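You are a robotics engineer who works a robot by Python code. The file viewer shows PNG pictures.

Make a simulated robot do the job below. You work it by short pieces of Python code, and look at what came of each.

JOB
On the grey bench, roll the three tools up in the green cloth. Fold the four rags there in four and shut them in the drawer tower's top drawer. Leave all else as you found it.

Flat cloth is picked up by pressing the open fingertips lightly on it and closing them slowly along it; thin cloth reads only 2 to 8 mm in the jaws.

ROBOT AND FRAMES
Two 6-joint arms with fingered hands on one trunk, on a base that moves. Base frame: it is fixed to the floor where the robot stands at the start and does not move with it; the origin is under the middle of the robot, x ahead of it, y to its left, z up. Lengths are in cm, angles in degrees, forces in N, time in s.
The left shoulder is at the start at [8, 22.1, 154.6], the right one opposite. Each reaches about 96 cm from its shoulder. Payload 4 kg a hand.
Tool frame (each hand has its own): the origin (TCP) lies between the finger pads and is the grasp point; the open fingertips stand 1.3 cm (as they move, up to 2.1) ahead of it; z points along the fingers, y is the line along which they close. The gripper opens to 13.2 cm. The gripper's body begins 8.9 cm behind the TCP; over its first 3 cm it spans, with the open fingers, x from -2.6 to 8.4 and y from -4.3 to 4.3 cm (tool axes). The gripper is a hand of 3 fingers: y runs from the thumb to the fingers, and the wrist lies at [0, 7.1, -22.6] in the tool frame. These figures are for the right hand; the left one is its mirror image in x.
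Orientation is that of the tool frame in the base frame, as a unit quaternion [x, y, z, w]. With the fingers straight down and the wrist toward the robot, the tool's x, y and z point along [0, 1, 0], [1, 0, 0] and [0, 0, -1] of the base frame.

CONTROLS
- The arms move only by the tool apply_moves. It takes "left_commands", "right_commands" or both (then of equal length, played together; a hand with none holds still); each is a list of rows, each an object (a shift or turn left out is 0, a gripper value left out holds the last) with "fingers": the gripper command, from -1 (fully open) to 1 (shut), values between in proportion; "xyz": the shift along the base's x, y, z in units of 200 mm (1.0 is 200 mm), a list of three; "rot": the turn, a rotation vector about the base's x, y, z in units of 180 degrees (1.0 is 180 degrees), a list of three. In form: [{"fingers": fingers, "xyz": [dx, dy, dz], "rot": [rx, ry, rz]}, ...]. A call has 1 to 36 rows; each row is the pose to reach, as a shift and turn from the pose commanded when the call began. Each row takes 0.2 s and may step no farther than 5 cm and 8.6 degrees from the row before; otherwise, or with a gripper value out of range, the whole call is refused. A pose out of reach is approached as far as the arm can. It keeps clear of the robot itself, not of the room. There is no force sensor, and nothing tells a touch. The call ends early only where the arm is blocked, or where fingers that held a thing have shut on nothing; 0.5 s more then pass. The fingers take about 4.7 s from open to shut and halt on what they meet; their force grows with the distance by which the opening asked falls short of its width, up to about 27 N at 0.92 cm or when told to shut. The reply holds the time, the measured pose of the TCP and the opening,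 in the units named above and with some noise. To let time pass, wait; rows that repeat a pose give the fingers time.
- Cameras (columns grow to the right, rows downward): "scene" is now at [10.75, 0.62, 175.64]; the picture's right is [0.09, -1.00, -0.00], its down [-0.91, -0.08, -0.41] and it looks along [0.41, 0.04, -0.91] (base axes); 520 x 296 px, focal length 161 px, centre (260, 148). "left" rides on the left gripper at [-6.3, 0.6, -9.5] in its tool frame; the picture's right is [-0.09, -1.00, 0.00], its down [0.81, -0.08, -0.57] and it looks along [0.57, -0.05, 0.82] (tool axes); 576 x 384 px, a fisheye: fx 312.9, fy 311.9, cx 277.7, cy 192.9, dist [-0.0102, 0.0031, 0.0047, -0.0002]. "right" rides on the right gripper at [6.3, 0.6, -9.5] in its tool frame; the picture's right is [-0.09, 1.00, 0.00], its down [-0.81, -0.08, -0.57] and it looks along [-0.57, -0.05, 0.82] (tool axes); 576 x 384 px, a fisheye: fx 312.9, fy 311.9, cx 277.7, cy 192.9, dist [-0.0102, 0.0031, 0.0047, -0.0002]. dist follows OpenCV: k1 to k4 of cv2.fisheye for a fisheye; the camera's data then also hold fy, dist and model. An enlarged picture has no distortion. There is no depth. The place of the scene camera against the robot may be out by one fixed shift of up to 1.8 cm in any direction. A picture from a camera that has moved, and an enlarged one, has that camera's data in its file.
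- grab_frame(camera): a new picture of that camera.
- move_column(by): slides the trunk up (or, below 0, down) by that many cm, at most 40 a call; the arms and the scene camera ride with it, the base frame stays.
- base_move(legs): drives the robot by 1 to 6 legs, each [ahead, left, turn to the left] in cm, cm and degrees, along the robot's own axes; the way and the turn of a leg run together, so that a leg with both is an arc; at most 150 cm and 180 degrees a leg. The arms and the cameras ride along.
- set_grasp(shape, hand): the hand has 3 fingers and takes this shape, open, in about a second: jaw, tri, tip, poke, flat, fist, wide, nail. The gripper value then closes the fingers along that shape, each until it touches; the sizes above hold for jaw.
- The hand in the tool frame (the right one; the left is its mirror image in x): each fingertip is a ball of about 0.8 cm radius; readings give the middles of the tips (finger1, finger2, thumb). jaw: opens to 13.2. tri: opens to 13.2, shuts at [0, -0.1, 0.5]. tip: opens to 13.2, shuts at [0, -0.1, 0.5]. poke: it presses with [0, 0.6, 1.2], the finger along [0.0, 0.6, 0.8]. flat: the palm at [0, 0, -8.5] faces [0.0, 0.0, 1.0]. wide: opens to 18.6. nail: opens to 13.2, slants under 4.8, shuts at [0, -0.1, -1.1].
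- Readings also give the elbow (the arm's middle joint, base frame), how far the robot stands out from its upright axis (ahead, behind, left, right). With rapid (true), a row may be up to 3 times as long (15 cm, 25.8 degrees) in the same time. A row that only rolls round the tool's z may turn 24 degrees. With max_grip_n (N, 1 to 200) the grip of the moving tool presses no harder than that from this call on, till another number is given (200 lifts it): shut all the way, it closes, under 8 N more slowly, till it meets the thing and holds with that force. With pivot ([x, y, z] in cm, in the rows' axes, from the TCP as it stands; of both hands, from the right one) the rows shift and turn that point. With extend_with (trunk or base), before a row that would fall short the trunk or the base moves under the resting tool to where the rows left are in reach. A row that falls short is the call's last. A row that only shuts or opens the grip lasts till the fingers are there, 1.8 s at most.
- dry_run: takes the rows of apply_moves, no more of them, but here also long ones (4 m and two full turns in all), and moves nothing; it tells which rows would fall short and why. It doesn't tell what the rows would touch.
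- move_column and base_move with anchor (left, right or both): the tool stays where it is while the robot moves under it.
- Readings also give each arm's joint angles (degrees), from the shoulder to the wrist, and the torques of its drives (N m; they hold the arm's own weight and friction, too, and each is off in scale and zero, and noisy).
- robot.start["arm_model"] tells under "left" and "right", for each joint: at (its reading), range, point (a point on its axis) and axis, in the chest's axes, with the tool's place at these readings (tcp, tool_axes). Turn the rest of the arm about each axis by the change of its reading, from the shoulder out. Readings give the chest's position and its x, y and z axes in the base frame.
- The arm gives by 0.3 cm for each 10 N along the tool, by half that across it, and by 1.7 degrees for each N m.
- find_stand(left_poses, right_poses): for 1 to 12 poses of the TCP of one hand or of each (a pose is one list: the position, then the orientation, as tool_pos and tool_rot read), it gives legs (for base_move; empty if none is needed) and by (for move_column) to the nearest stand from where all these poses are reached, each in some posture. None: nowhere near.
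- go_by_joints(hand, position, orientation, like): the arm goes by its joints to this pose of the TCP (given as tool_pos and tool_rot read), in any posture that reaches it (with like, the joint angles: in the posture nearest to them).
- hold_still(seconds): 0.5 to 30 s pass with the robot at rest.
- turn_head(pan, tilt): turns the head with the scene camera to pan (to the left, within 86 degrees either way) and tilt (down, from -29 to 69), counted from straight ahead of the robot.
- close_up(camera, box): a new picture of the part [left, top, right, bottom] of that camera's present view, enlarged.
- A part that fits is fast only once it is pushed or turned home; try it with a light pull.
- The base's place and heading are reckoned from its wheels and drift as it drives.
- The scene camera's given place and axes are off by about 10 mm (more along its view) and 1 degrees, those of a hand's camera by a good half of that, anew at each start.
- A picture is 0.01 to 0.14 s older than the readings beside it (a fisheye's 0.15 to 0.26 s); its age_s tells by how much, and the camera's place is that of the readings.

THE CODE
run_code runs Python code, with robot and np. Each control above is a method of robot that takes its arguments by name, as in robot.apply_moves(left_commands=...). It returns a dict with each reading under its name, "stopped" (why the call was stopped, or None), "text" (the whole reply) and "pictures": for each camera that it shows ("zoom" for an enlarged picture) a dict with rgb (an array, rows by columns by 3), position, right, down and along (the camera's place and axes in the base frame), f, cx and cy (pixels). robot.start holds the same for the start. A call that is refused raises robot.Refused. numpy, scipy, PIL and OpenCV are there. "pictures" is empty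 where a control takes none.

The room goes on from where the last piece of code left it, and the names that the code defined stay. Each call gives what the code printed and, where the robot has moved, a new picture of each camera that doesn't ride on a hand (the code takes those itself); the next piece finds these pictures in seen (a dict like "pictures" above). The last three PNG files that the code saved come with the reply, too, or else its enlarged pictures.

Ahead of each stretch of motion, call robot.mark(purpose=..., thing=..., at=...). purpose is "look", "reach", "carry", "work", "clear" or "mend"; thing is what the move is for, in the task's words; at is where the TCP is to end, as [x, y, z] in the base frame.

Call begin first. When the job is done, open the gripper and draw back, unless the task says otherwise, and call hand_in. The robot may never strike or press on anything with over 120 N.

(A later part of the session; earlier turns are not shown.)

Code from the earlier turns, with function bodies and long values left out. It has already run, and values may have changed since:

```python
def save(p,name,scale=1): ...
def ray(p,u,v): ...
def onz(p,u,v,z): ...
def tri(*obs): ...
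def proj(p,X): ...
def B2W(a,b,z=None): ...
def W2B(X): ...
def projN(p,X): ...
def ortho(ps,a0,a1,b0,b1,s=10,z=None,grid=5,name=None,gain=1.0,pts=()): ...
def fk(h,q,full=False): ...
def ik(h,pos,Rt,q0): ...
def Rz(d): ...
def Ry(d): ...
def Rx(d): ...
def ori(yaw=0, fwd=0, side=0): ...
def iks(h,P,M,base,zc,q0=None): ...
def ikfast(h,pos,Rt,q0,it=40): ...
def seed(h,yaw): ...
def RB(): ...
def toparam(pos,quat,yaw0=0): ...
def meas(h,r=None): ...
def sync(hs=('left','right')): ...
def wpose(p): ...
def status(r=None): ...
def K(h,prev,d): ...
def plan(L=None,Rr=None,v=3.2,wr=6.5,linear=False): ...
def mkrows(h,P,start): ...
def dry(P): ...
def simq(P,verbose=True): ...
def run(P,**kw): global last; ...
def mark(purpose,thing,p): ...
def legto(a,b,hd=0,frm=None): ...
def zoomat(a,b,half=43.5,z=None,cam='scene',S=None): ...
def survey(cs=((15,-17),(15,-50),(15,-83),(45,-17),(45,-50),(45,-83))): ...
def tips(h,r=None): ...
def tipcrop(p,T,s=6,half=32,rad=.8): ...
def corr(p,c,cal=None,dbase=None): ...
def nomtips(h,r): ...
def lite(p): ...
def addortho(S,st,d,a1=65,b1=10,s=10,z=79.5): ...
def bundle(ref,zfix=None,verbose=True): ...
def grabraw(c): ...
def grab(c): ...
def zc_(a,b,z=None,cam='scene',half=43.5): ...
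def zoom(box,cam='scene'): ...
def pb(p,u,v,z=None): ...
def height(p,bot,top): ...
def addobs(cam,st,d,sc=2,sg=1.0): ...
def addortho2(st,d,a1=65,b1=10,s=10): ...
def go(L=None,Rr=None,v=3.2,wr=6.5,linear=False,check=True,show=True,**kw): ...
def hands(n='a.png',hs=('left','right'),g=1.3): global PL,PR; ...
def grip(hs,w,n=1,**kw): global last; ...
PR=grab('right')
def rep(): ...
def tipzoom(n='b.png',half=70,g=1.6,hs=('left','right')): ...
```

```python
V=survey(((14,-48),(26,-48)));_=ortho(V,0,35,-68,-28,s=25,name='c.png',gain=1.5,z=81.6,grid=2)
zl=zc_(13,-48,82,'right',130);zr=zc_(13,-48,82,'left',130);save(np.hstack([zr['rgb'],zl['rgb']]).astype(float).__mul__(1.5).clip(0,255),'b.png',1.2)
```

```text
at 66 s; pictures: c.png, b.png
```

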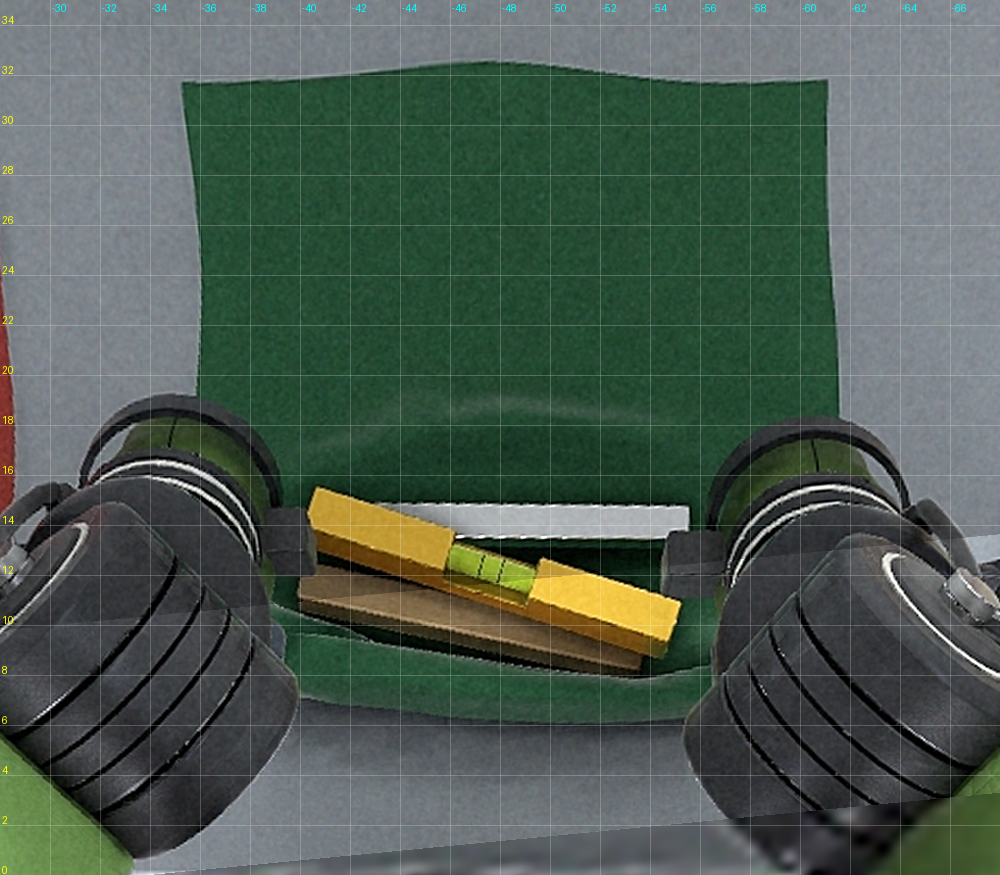

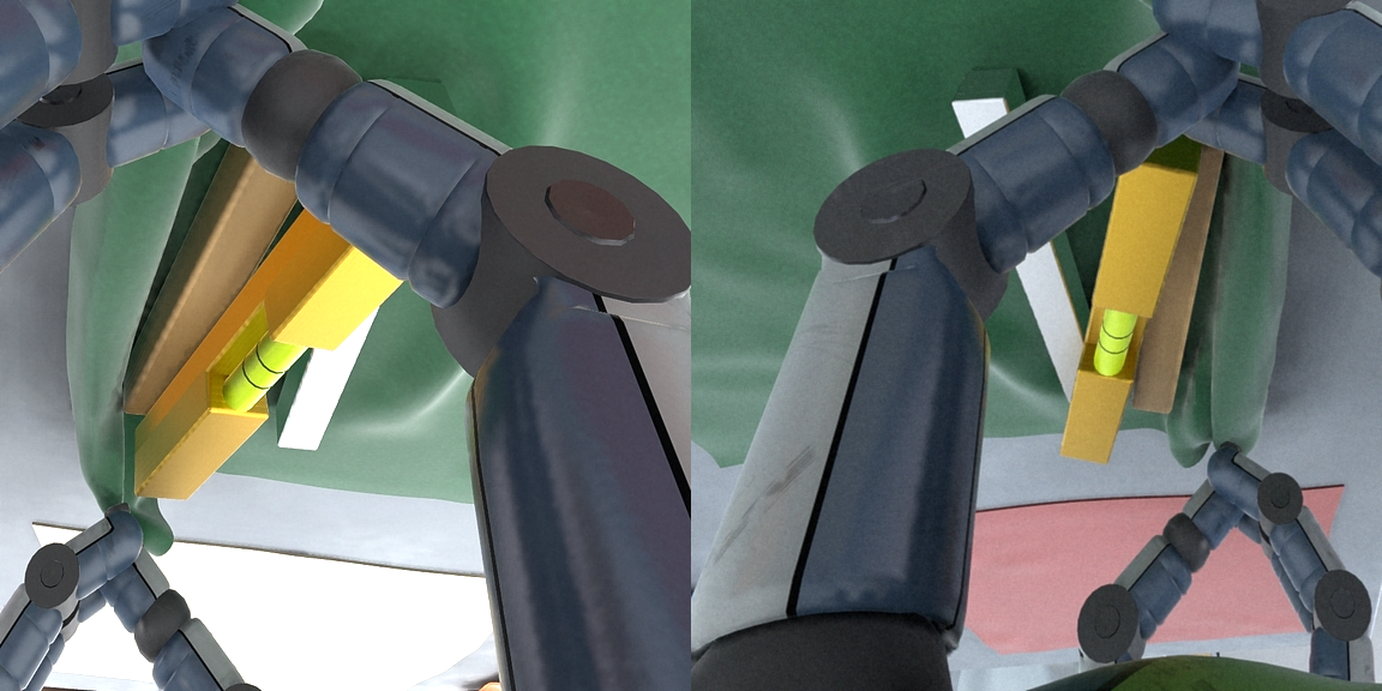

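```python
mark('work','the green cloth, fold the hem over the tools',[17.5,-57.8,84])
try:
    go([dict(a=12.5,z=85.8,fwd=-5),dict(a=17.5,z=84.8,fwd=-12)],[dict(a=12.5,z=85.8,fwd=-5,b=-57.8),dict(a=17.5,z=84.8,fwd=-12)],v=.9,show=False)
except Exception as e: print(e);sync()
rep()
def rollview(a=16,z=82,n='b.png',half=130):
    zl=zc_(a,-48,z,'right',half);zr=zc_(a,-48,z,'left',half);save(np.hstack([zr['rgb'],zl['rgb']]).astype(float).__mul__(1.5).clip(0,255),n,1.2)
def top(a0=0,a1=38,b0=-68,b1=-28,s=25,z=81.6,n='c.png',grid=2,gain=1.5,pts=()):
    global V
    S=grab('scene');cs=[(a,b) for a in np.linspace(a0,a1,int(np.ceil((a1-a0)/22))*2+1)[1::2] for b in np.linspace(b0,b1,int(np.ceil((b1-b0)/42))*2+1)[1::2]]
    V=[S]+[zoomat(a,b,S=S) for a,b in cs];return ortho(V,a0,a1,b0,b1,s=s,name=n,gain=gain,z=z,grid=grid,pts=pts)
hands();rollview();_=top()
```

```text
STOPPED stopped in row 11 (left hand): the held thing left the tool; the commanded pose is now the measured one
time_s: 69.5
left_tool_pos: [74.65, -81.91, 84.81]
left_tool_rot: [0.803, -0.586, -0.063, 0.085]
left_grip_width: 0.0
left_shape: jaw
left_fingertips: [[-1.2, 0.41, 0.52], [1.18, 0.44, 0.51], [-0.01, -0.52, 0.16]]
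left_joint angles: [-25.8, -17.1, 0.0, 117.2, -12.4, -74.9, -153.4]
left_joint torques: [0.19, 3.44, 0.06, 7.75, -0.11, 0.29, 0.13]
left_elbow: [38.5, -77.7, 106.1]
right_tool_pos: [80.59, -100.94, 84.75]
right_tool_rot: [0.803, -0.587, -0.065, 0.082]
right_grip_width: 0.07
right_shape: jaw
right_fingertips: [[1.15, 0.52, 0.52], [-1.15, 0.69, 0.41], [-0.01, -0.57, 0.19]]
right_joint angles: [-27.0, -16.7, 0.0, 116.8, -12.3, -74.8, -152.4]
right_joint torques: [0.57, 3.55, -0.57, 7.55, -0.13, 0.23, 0.11]
right_elbow: [54.0, -125.9, 106.1]
left joints allow a turn about the tool's z of: [10.0, -70.0]
right joints allow a turn about the tool's z of: [70.0, -10.0]
trunk travel left (down, up): [-68.3, 15.7]
robot x, y, heading: [44.81, -102.23, 17.6]
stands out: [42.0, 29.0, 32.0, 32.0]
chest position: [44.93, -102.17, 143.08]
chest axes: [[0.9539, 0.3001, -0.0009], [-0.3001, 0.9539, 0.0], [0.0009, 0.0003, 1.0]]
head pan, tilt: [5.1, 65.4]
stopped in row 11 (left hand): the held thing left the tool; the commanded pose is now the measured one
stopped
  left dz 0.00 z 84.81 w 0.0 [[-1.2, 0.41, 0.52], [1.18, 0.44, 0.51], [-0.01, -0.52, 0.16]] [ 0.19  3.44  7.75 -0.11  0.29  0.13]
  right dz 0.00 z 84.75 w 0.07 [[1.15, 0.52, 0.52], [-1.15, 0.69, 0.41], [-0.01, -0.57, 0.19]] [ 0.57  3.55  7.55 -0.13  0.23  0.11]
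at 70 s; pictures: scene, a.png, b.png, c.png
```

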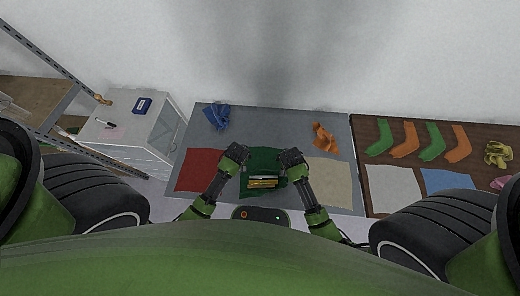

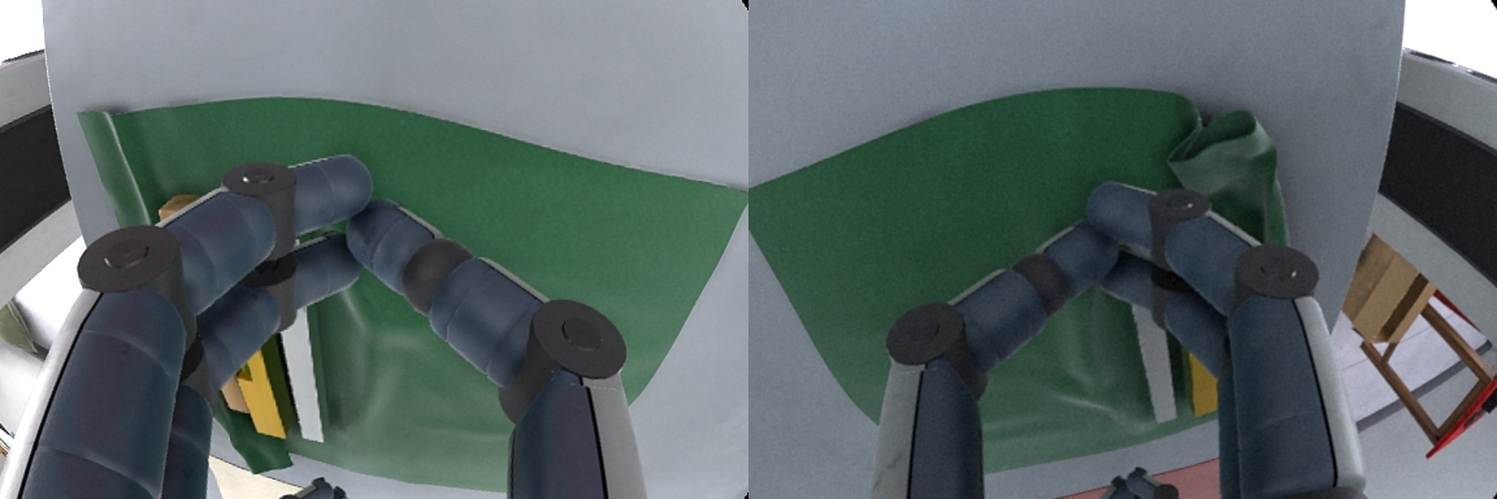

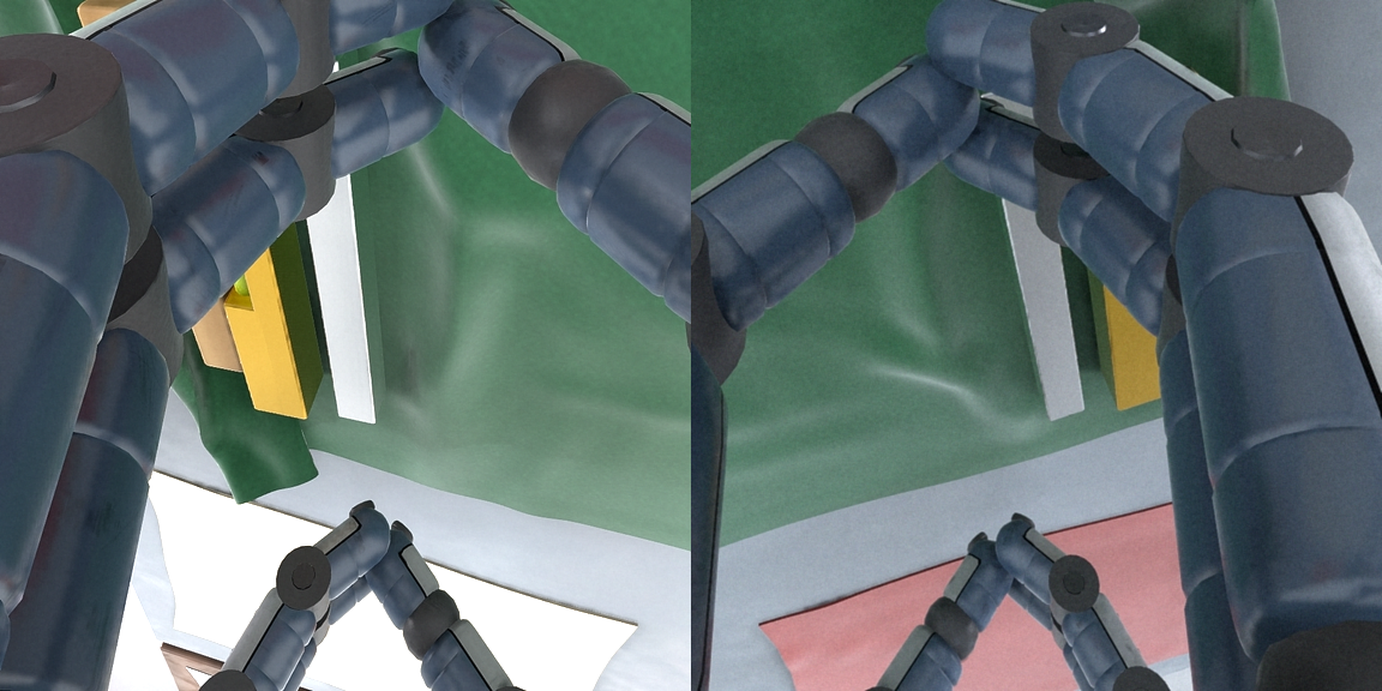

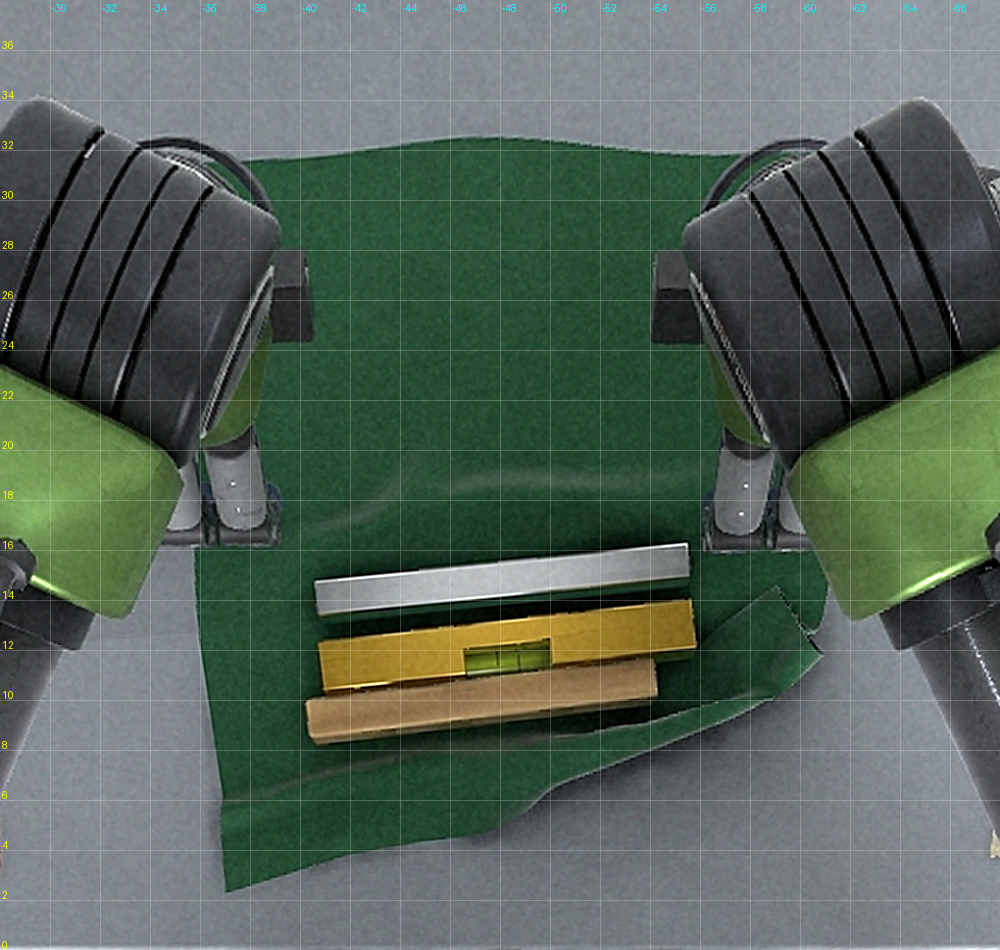

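```python
z1_=zc_(11,-58,81.5,'right',75);z2_=zc_(10,-56,81.5,'left',50)
save(np.hstack([z2_['rgb'],z1_['rgb']]).astype(float).__mul__(1.7).clip(0,255),'b.png',1.2)
z3_=zc_(10,-52,half=30);save(z3_['rgb'].astype(float).__mul__(1.9).clip(0,255),'a.png',2.4)
```

```text
at 70 s; pictures: b.png, a.png
```

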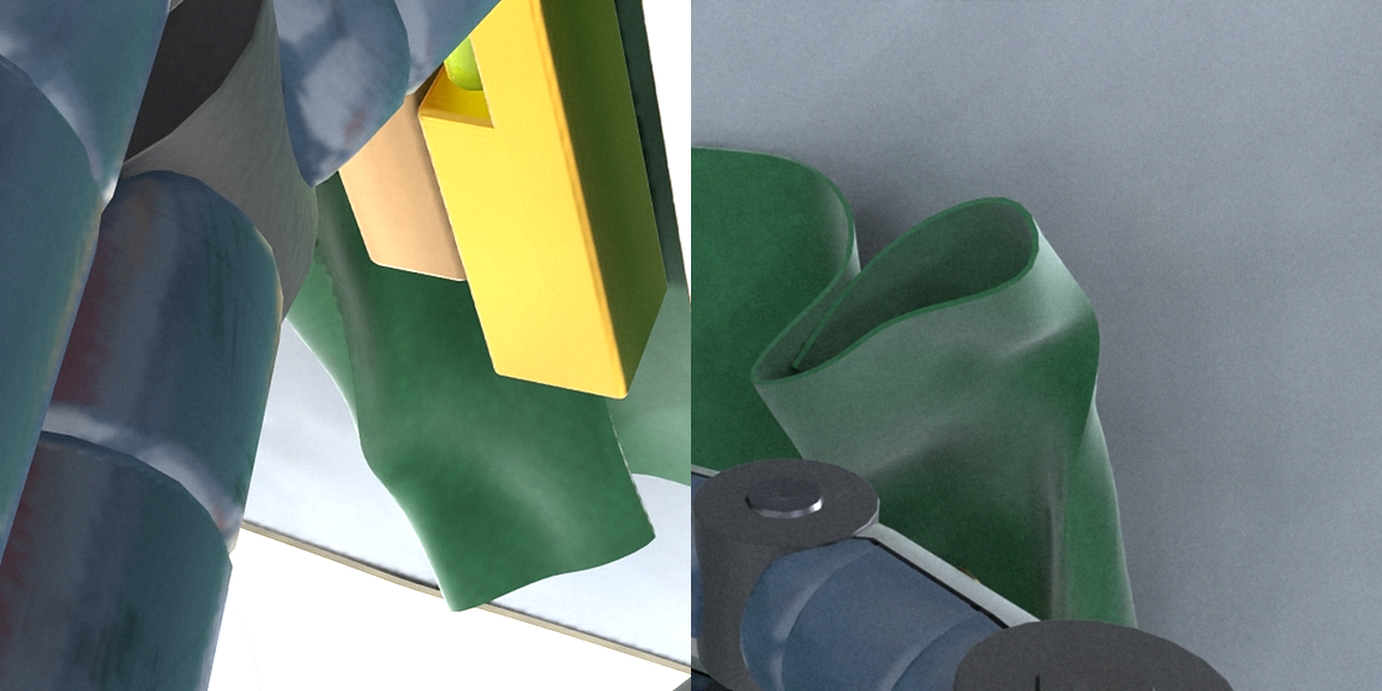

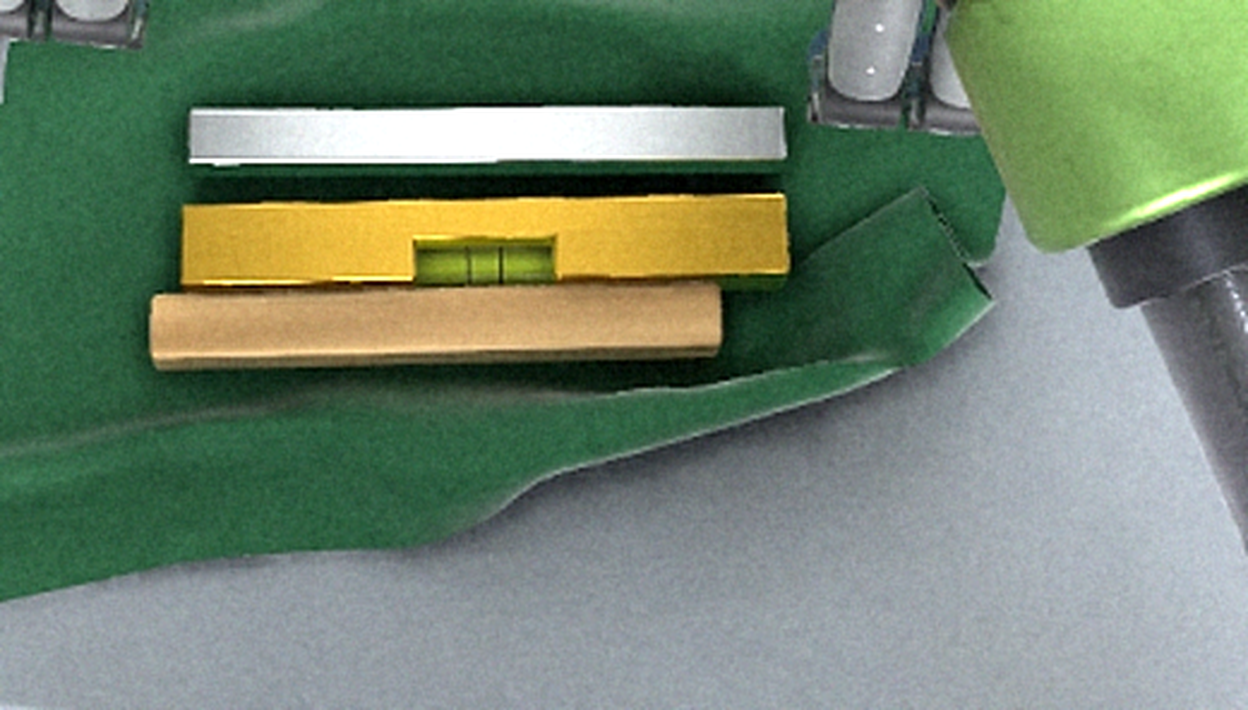

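```python
def t3(*o):
    X,e=tri(*o);return W2B(X),e
print('fwd fold',t3((z1_,(755-691)/1.2,378/1.2),(z3_,922/2.4,187/2.4),(z2_,655/1.2,538/1.2)))
print('rear fold',t3((z1_,(1030-691)/1.2,262/1.2),(z3_,992/2.4,302/2.4),(z2_,457/1.2,610/1.2)))
print('kink',t3((z1_,(1070-691)/1.2,345/1.2),(z3_,885/2.4,360/2.4),(z2_,372/1.2,466/1.2)))
for z in (80.3,81.3,82.3): print(z,[pb(z3_,u/2.4,v/2.4,z)[:2] for u,v in [(700,388),(560,398),(730,425),(545,475),(410,547),(200,560),(0,603)]])
print('wood',[pb(z3_,u/2.4,v/2.4,81.8)[:2] for u,v in [(152,295),(152,358),(720,284),(720,345)]])
print('steel',[pb(z3_,u/2.4,v/2.4,81.65)[:2] for u,v in [(190,110),(190,163),(785,108),(785,158)]])
print('left corner',pb(PL,78/1.3,113/1.3,80.25))
```

```text
fwd fold (array([ 14.46, -58.92,  82.18]), [0.11, 0.09, 0.02])
rear fold (array([ 11.64, -60.39,  83.27]), [0.28, 0.3, 0.05])
kink (array([ 10.15, -58.4 ,  82.26]), [0.26, 0.22, 0.23])
80.3 [array([  9.32, -53.91]), array([  8.74, -50.48]), array([  8.49, -54.7 ]), array([  6.86, -50.26]), array([  4.84, -47.14]), array([  4.05, -42.1 ]), array([  2.59, -37.42])]
81.3 [array([  9.12, -53.85]), array([  8.55, -50.46]), array([  8.3 , -54.63]), array([  6.69, -50.24]), array([  4.69, -47.16]), array([  3.91, -42.18]), array([  2.47, -37.55])]
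82.3 [array([  8.92, -53.79]), array([  8.36, -50.44]), array([  8.11, -54.56]), array([  6.52, -50.23]), array([  4.55, -47.18]), array([  3.77, -42.26]), array([  2.35, -37.69])]
wood [array([  9.98, -40.26]), array([  8.46, -40.46]), array([ 11.59, -54.16]), array([ 10.1 , -54.24])]
steel [array([ 14.74, -40.59]), array([ 13.39, -40.76]), array([ 16.22, -55.54]), array([ 14.94, -55.61])]
left corner [  2.72 -36.88  80.25]
at 70 s; pictures: none, as the robot has not moved
```

```python
mark('mend','the green cloth, regrip the hem',[10.2,-57.8,81.75])
go([dict(a=12,b=-38,z=85,fwd=-4,w=3),dict(a=6.8,b=-38.3,z=83,fwd=-1.7,w=4),dict(a=6.55,z=81.1,v=.7)],
   [dict(a=14,b=-58,z=85.8,fwd=-4,w=3),dict(a=10.3,b=-57.9,z=85,fwd=0,yaw=186,w=3.6),dict(a=10.2,z=81.75,v=.9)],v=2.2,show=False)
rep();hands()
```

```text
left dz 0.38 z 81.48 w 3.94 [[-1.25, 2.81, 0.48], [1.2, 2.81, 0.5], [-0.04, -2.87, 0.44]] [-0.58 -3.98  4.6   0.72  0.23  0.35]
  right dz 0.04 z 81.79 w 3.46 [[1.17, 2.63, 0.48], [-1.2, 2.66, 0.48], [-0.08, -2.69, 0.34]] [ 0.84 -1.23  6.94 -0.25  0.4   0.05]
at 73 s; pictures: scene, a.png
```

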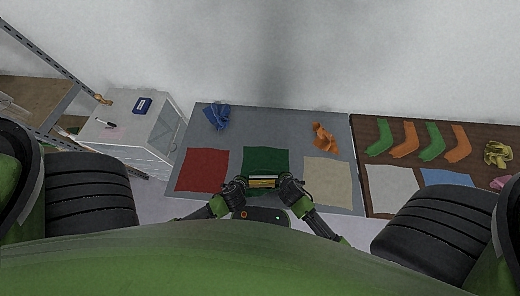

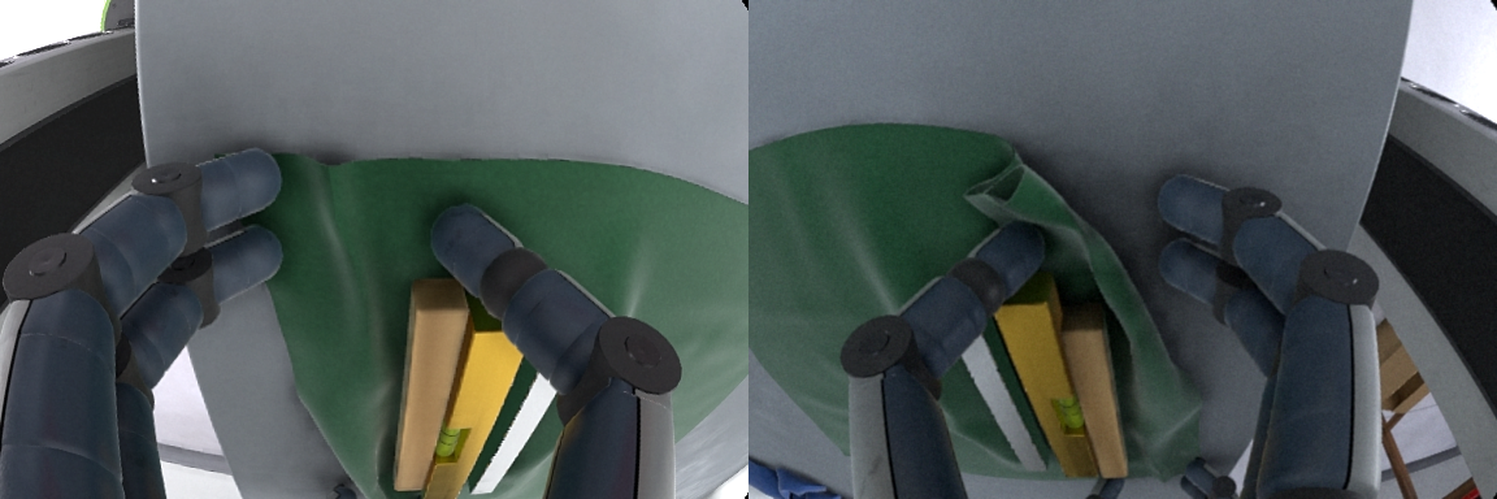

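```python
go([dict(da=.55,w=2.5,fwd=-2.5,n=5)],[dict(da=.4,w=2.4,n=5)],linear=True,check=False,show=False);rep();tipzoom('a.png',half=90)
go([dict(da=.45,w=1.3,fwd=-4,z=81.0,n=4)],[dict(da=.4,w=1.3,z=81.65,n=4)],linear=True,check=False,show=False);rep();tipzoom('b.png',half=90)
```

```text
left dz 0.34 z 81.44 w 2.64 [[-1.18, 2.13, 0.62], [1.25, 2.02, 0.48], [0.02, -2.0, 0.35]] [ 0.06 -4.17  5.   -0.17 -0.03  0.17]
  right dz 0.09 z 81.84 w 1.98 [[1.14, 1.63, 0.39], [-1.18, 1.48, 0.4], [-0.09, -1.27, 0.15]] [ 0.6  -1.19  7.18 -0.35  0.28  0.1 ]
  left dz 0.22 z 81.22 w 0.85 [[-1.23, 0.69, 0.34], [1.16, 0.8, 0.3], [-0.02, -0.75, 0.07]] [ 0.67 -2.93  5.83 -0.02  0.02  0.11]
  right dz 0.10 z 81.75 w 0.88 [[1.17, 0.81, 0.33], [-1.17, 0.82, 0.27], [-0.02, -0.61, 0.07]] [ 0.4  -0.91  7.   -0.3   0.38  0.12]
at 77 s; pictures: scene, a.png, b.png
```

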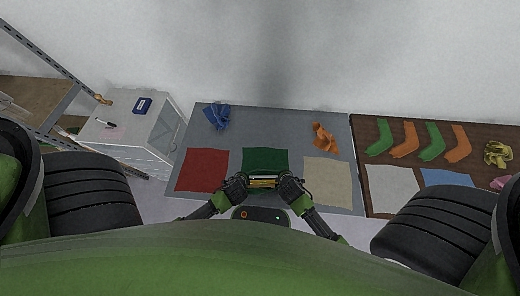

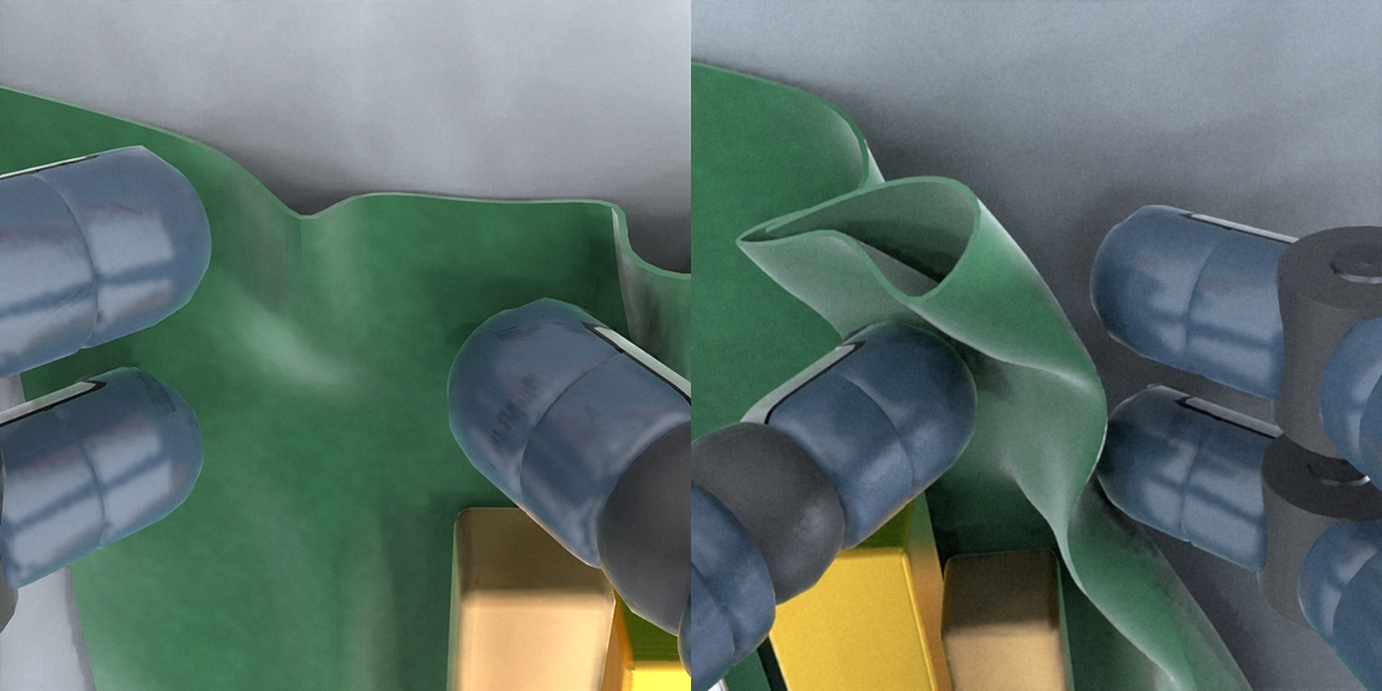

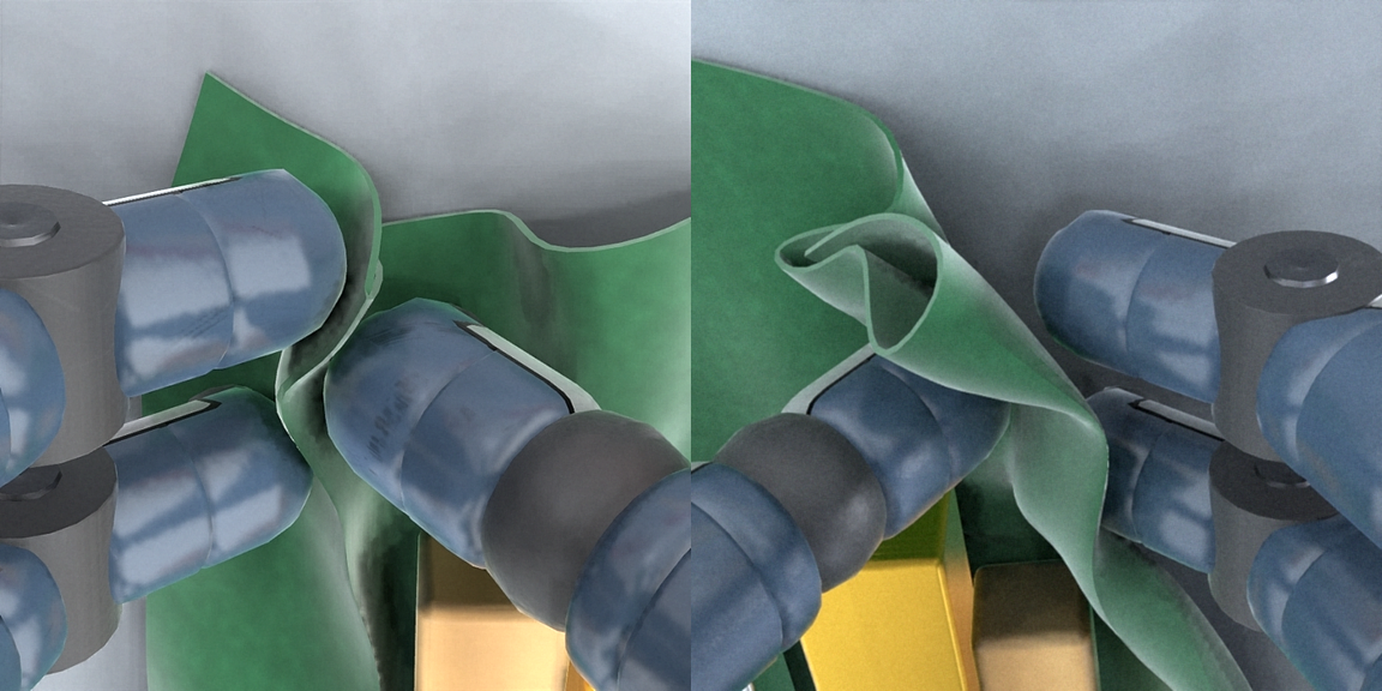

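```python
go([dict(da=.2,w=0,n=4),dict(n=1)],[dict(da=.2,w=0,n=4),dict(n=1)],linear=True,check=False,show=False);rep();tipzoom('a.png',half=90)
mark('work','the green cloth, fold the hem over the tools',[12,-57.8,85.5])
def trygo(*a,**k):
    try: go(*a,**k);return True
    except Exception as e: print('EXC',e);sync() if str(e)=='stopped' else None;return False
trygo([dict(a=8.5,z=83.5,b=-38.2),dict(a=11.5,z=85.3,fwd=-8)],[dict(a=11.2,z=83.5,b=-57.9),dict(a=12.5,z=85.3,fwd=-6,yaw=181)],v=.8,show=False,check=False)
rep();hands('b.png');_=top()
```

```text
left dz 0.20 z 81.20 w 0.51 [[-1.16, 0.66, 0.31], [1.19, 0.61, 0.3], [-0.04, -0.46, 0.09]] [ 0.49 -2.36  6.05 -0.24  0.25  0.12]
  right dz 0.07 z 81.72 w 0.46 [[1.14, 0.65, 0.28], [-1.18, 0.59, 0.31], [-0.03, -0.42, 0.1]] [ 1.02 -0.91  7.02 -0.3   0.35  0.04]
  left dz 0.02 z 85.32 w 0.51 [[-1.16, 0.66, 0.31], [1.19, 0.61, 0.3], [-0.04, -0.46, 0.09]] [ 0.06  0.47  7.98 -0.27  0.31  0.17]
  right dz 0.04 z 85.34 w 0.46 [[1.14, 0.65, 0.28], [-1.18, 0.59, 0.31], [-0.03, -0.42, 0.1]] [ 0.6   0.89  7.27 -0.32  0.18  0.14]
at 81 s; pictures: scene, a.png, b.png, c.png
```

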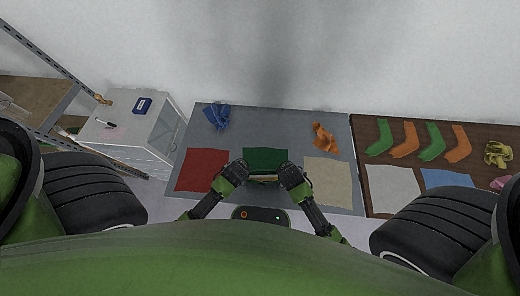

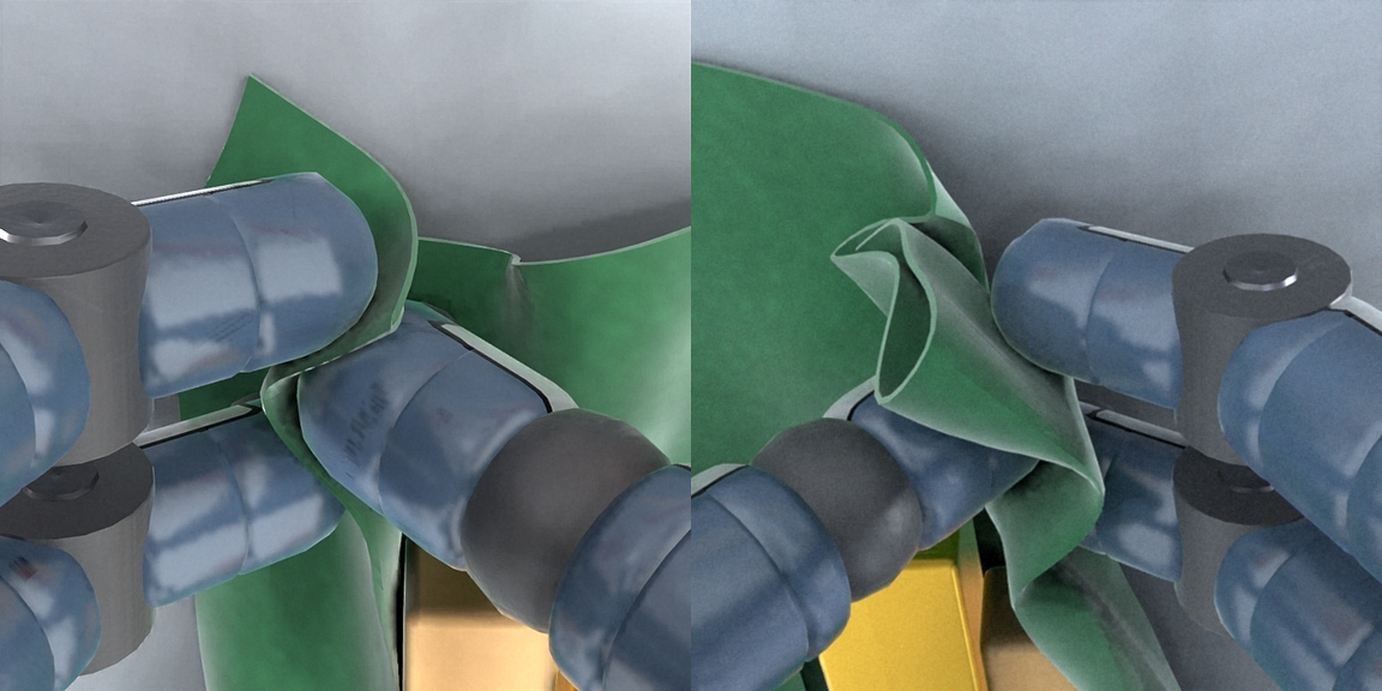

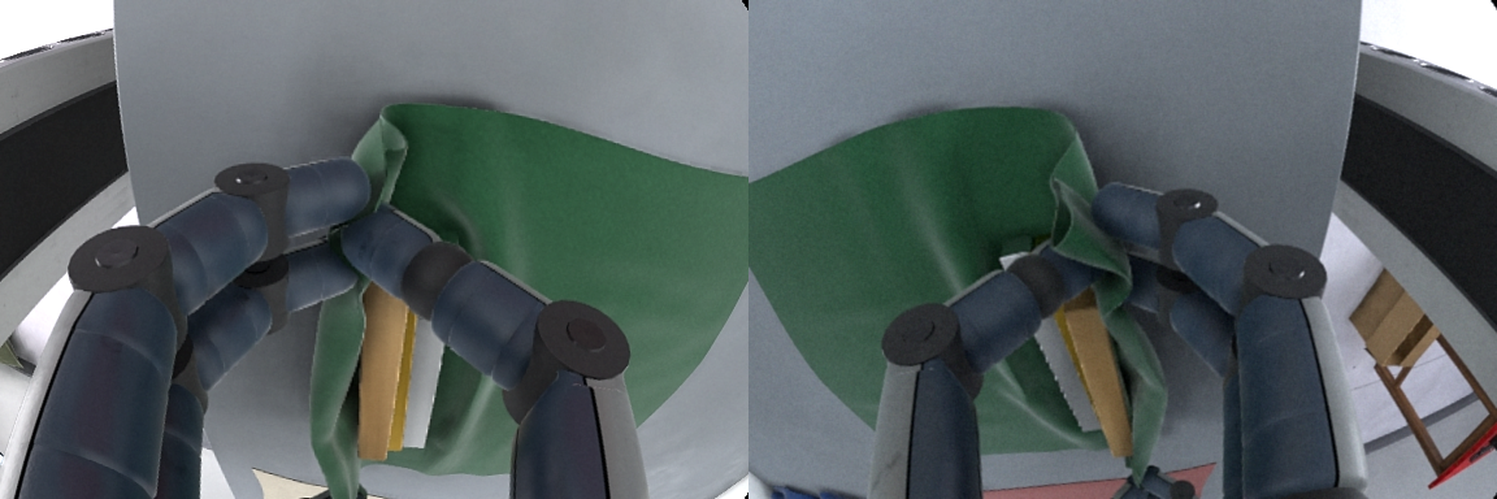

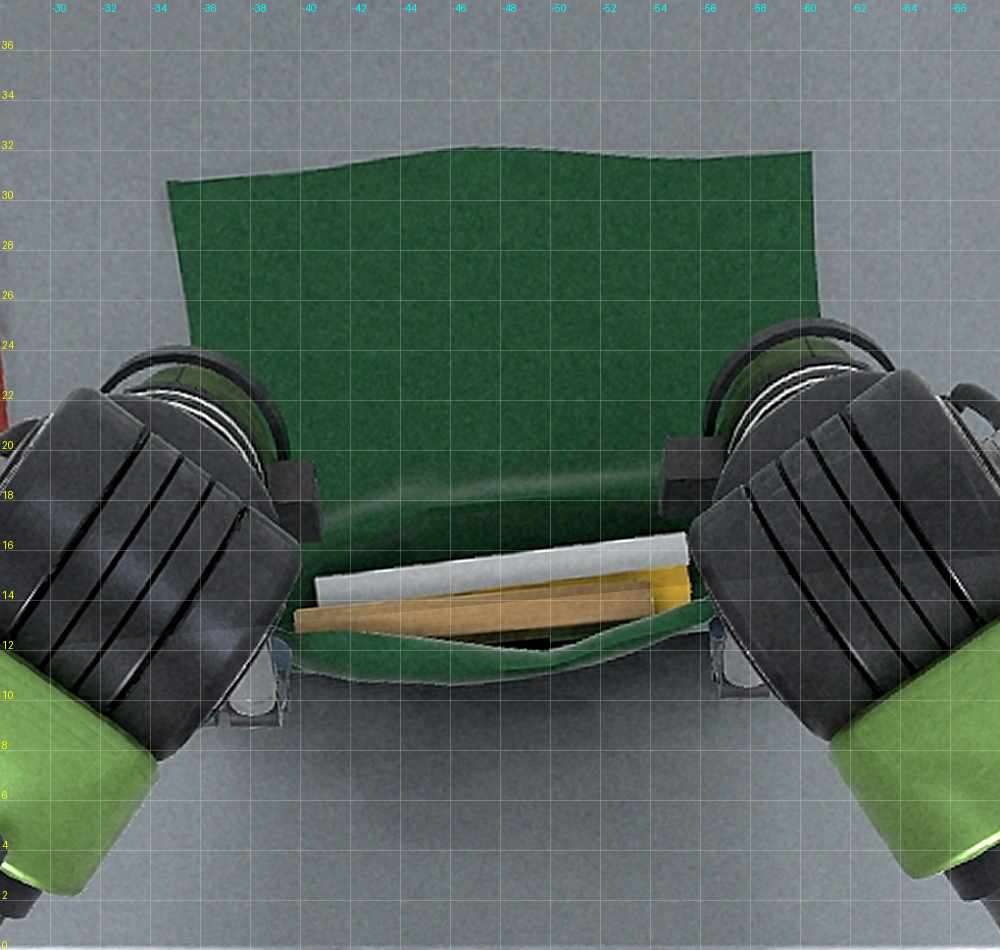

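```python
trygo([dict(a=15,z=85.6,b=-37.9,fwd=-12,yaw=-178),dict(a=19,z=85.0,fwd=-16,yaw=-176)],[dict(a=15.7,z=85.6,b=-58.2,fwd=-12,yaw=180),dict(a=19.6,z=85.0,fwd=-16,yaw=180)],v=.8,show=False)
rep();hands('b.png');_=top();rollview(17,82,'a.png')
```

```text
left dz -0.02 z 84.98 w 0.51 [[-1.16, 0.66, 0.31], [1.19, 0.61, 0.3], [-0.04, -0.46, 0.09]] [ 0.26  5.2   8.02 -0.12  0.23  0.14]
  right dz 0.00 z 85.00 w 0.46 [[1.14, 0.65, 0.28], [-1.18, 0.59, 0.31], [-0.03, -0.42, 0.1]] [ 0.29  4.93  7.65 -0.23  0.3   0.1 ]
at 85 s; pictures: scene, b.png, c.png, a.png
```

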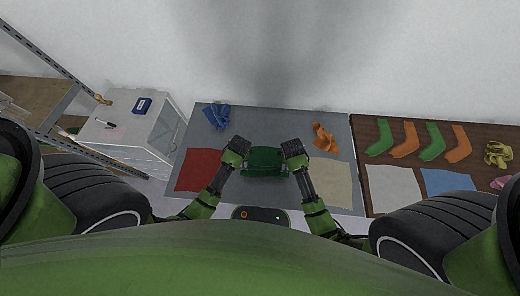

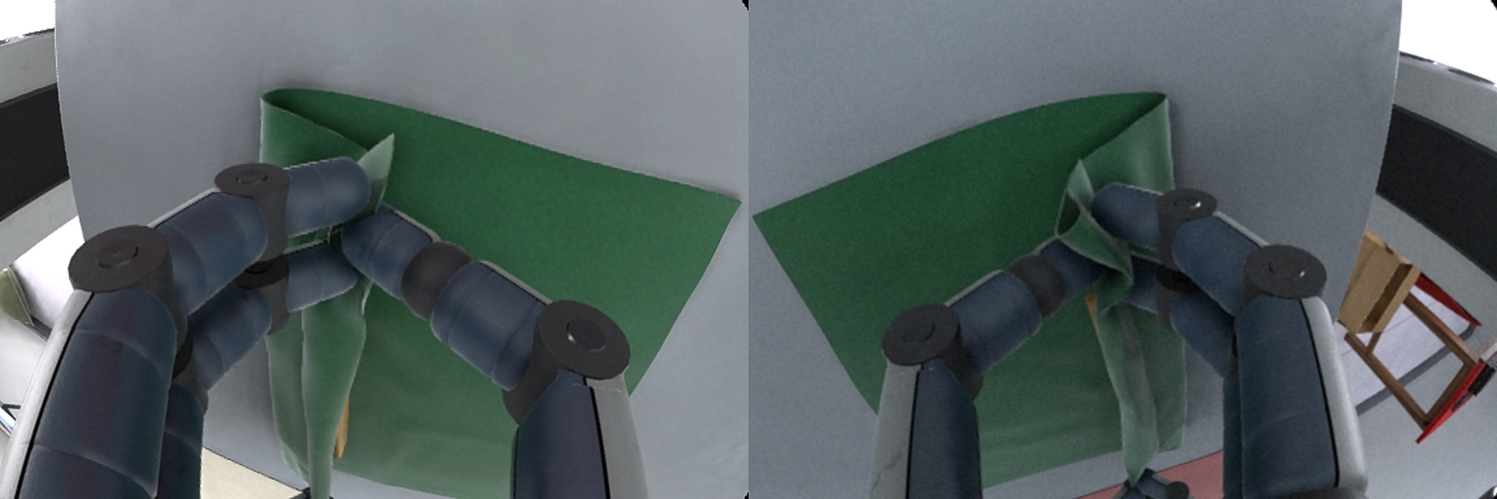

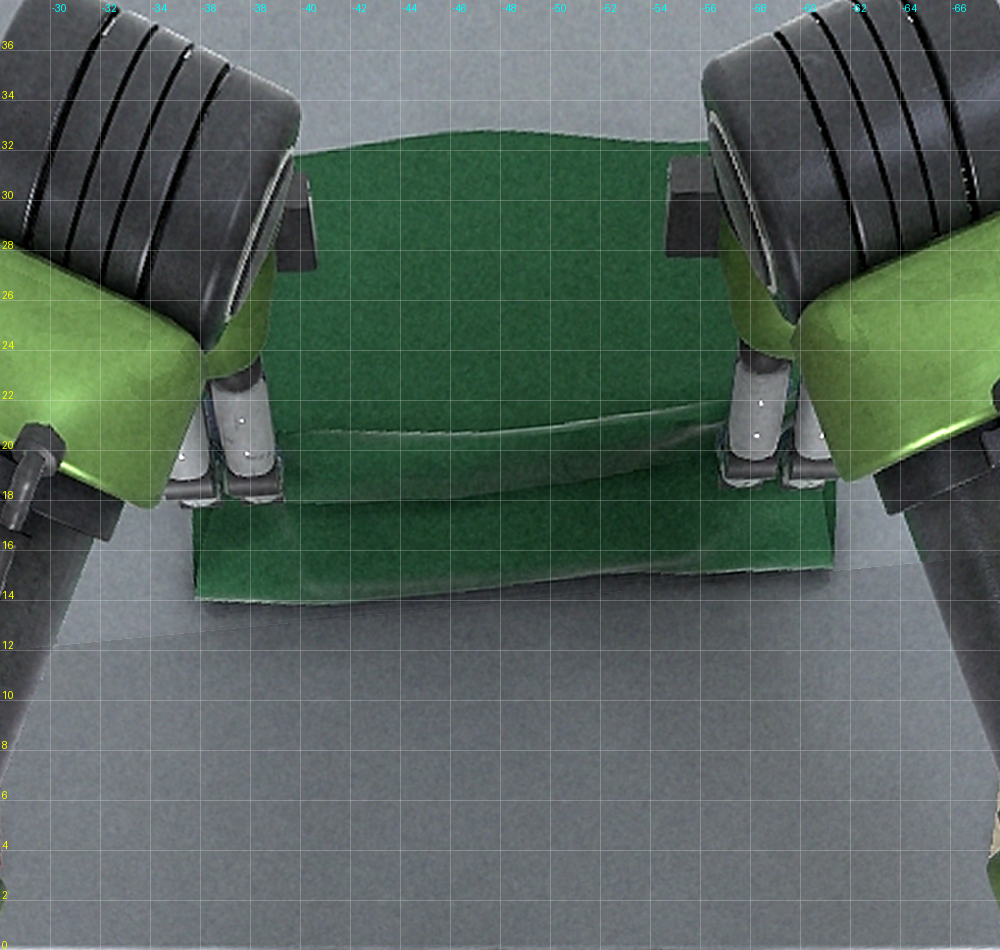

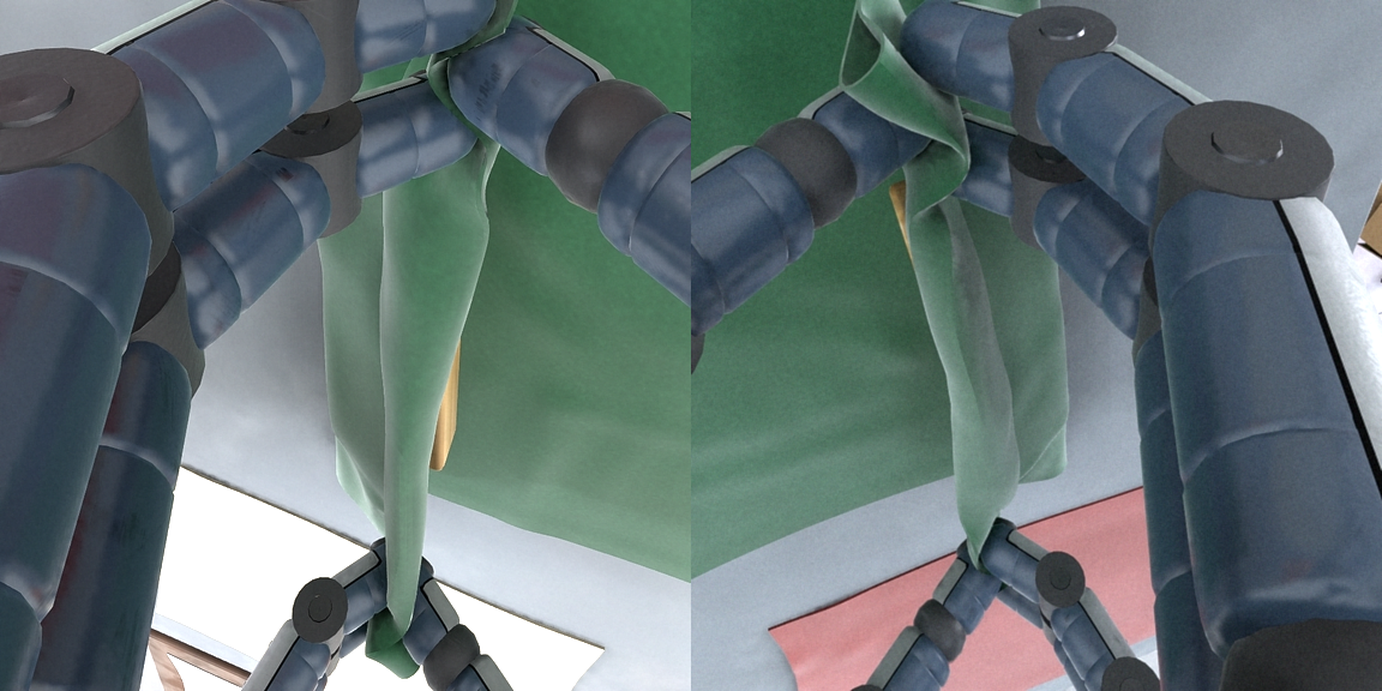

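```python
zr=zc_(17,-48,82,'left',130);zl=zc_(17,-48,82,'right',130)
for z in (81.8,82.5,83.3): print(z,pb(zr,445/1.2,468/1.2,z),pb(zr,458/1.2,345/1.2,z),pb(zl,(891-691)/1.2,186/1.2,z),pb(zl,(912-691)/1.2,258/1.2,z))
print('bottom',pb(zr,456/1.2,432/1.2,80.3))
print('fold',pb(PL,262/1.3,97/1.3,81),pb(PR,(1166-749)/1.3,95/1.3,81))
```

```text
81.8 [ 19.95 -56.1   81.8 ] [ 19.4  -49.22  81.8 ] [ 20.02 -53.65  81.8 ] [ 19.75 -50.88  81.8 ]
82.5 [ 19.99 -54.68  82.5 ] [ 19.47 -48.21  82.5 ] [ 20.11 -54.27  82.5 ] [ 19.86 -51.64  82.5 ]
83.3 [ 20.02 -53.06  83.3 ] [ 19.55 -47.06  83.3 ] [ 20.23 -54.98  83.3 ] [ 19.99 -52.52  83.3 ]
bottom [ 19.93 -56.4   80.3 ]
fold [ 13.99 -35.98  81.  ] [ 15.89 -61.45  81.  ]
at 85 s; pictures: 289_zoom.png, 292_zoom.png
```

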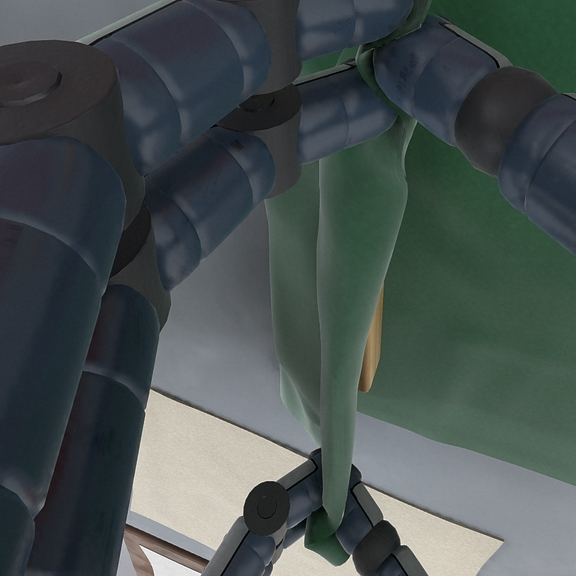

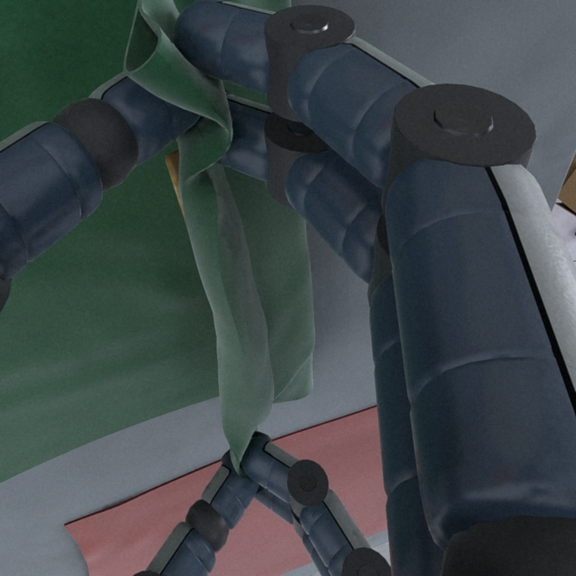

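```python
trygo([dict(a=20.7,z=83.6,fwd=-20),dict(a=21.3,z=82.0,fwd=-22)],[dict(a=22,z=83.6,fwd=-20,yaw=181),dict(a=22.9,z=82.0,fwd=-22)],v=.8,show=False)
rep();hands('a.png')
go([dict(w=2.4,da=1.0,dz=.5,n=5),dict(dz=3.5,da=.5,fwd=-15,w=3.5,v=1.2)],[dict(w=2.4,da=1.0,dz=.5,n=5),dict(dz=3.5,da=.5,fwd=-15,w=3.5,v=1.2)],show=False)
rep();hands('b.png');_=top()
```

```text
left dz 0.09 z 82.09 w 0.51 [[-1.16, 0.66, 0.31], [1.19, 0.61, 0.3], [-0.04, -0.46, 0.09]] [ 0.68  6.66  6.51 -0.06  0.2   0.08]
  right dz 0.07 z 82.07 w 0.45 [[1.14, 0.65, 0.28], [-1.18, 0.59, 0.31], [0.04, -0.34, 0.06]] [ 1.11  7.94  6.66 -0.44  0.19 -0.02]
  left dz -0.02 z 85.98 w 3.23 [[-1.21, 2.47, 0.6], [1.15, 2.45, 0.62], [0.04, -2.57, 0.52]] [-0.07  6.96  7.87 -0.17  0.31  0.16]
  right dz 0.04 z 86.04 w 3.35 [[1.18, 2.53, 0.54], [-1.19, 2.61, 0.64], [0.02, -2.71, 0.43]] [ 0.38  7.29  7.33 -0.16  0.27  0.2 ]
at 89 s; pictures: scene, a.png, b.png, c.png
```

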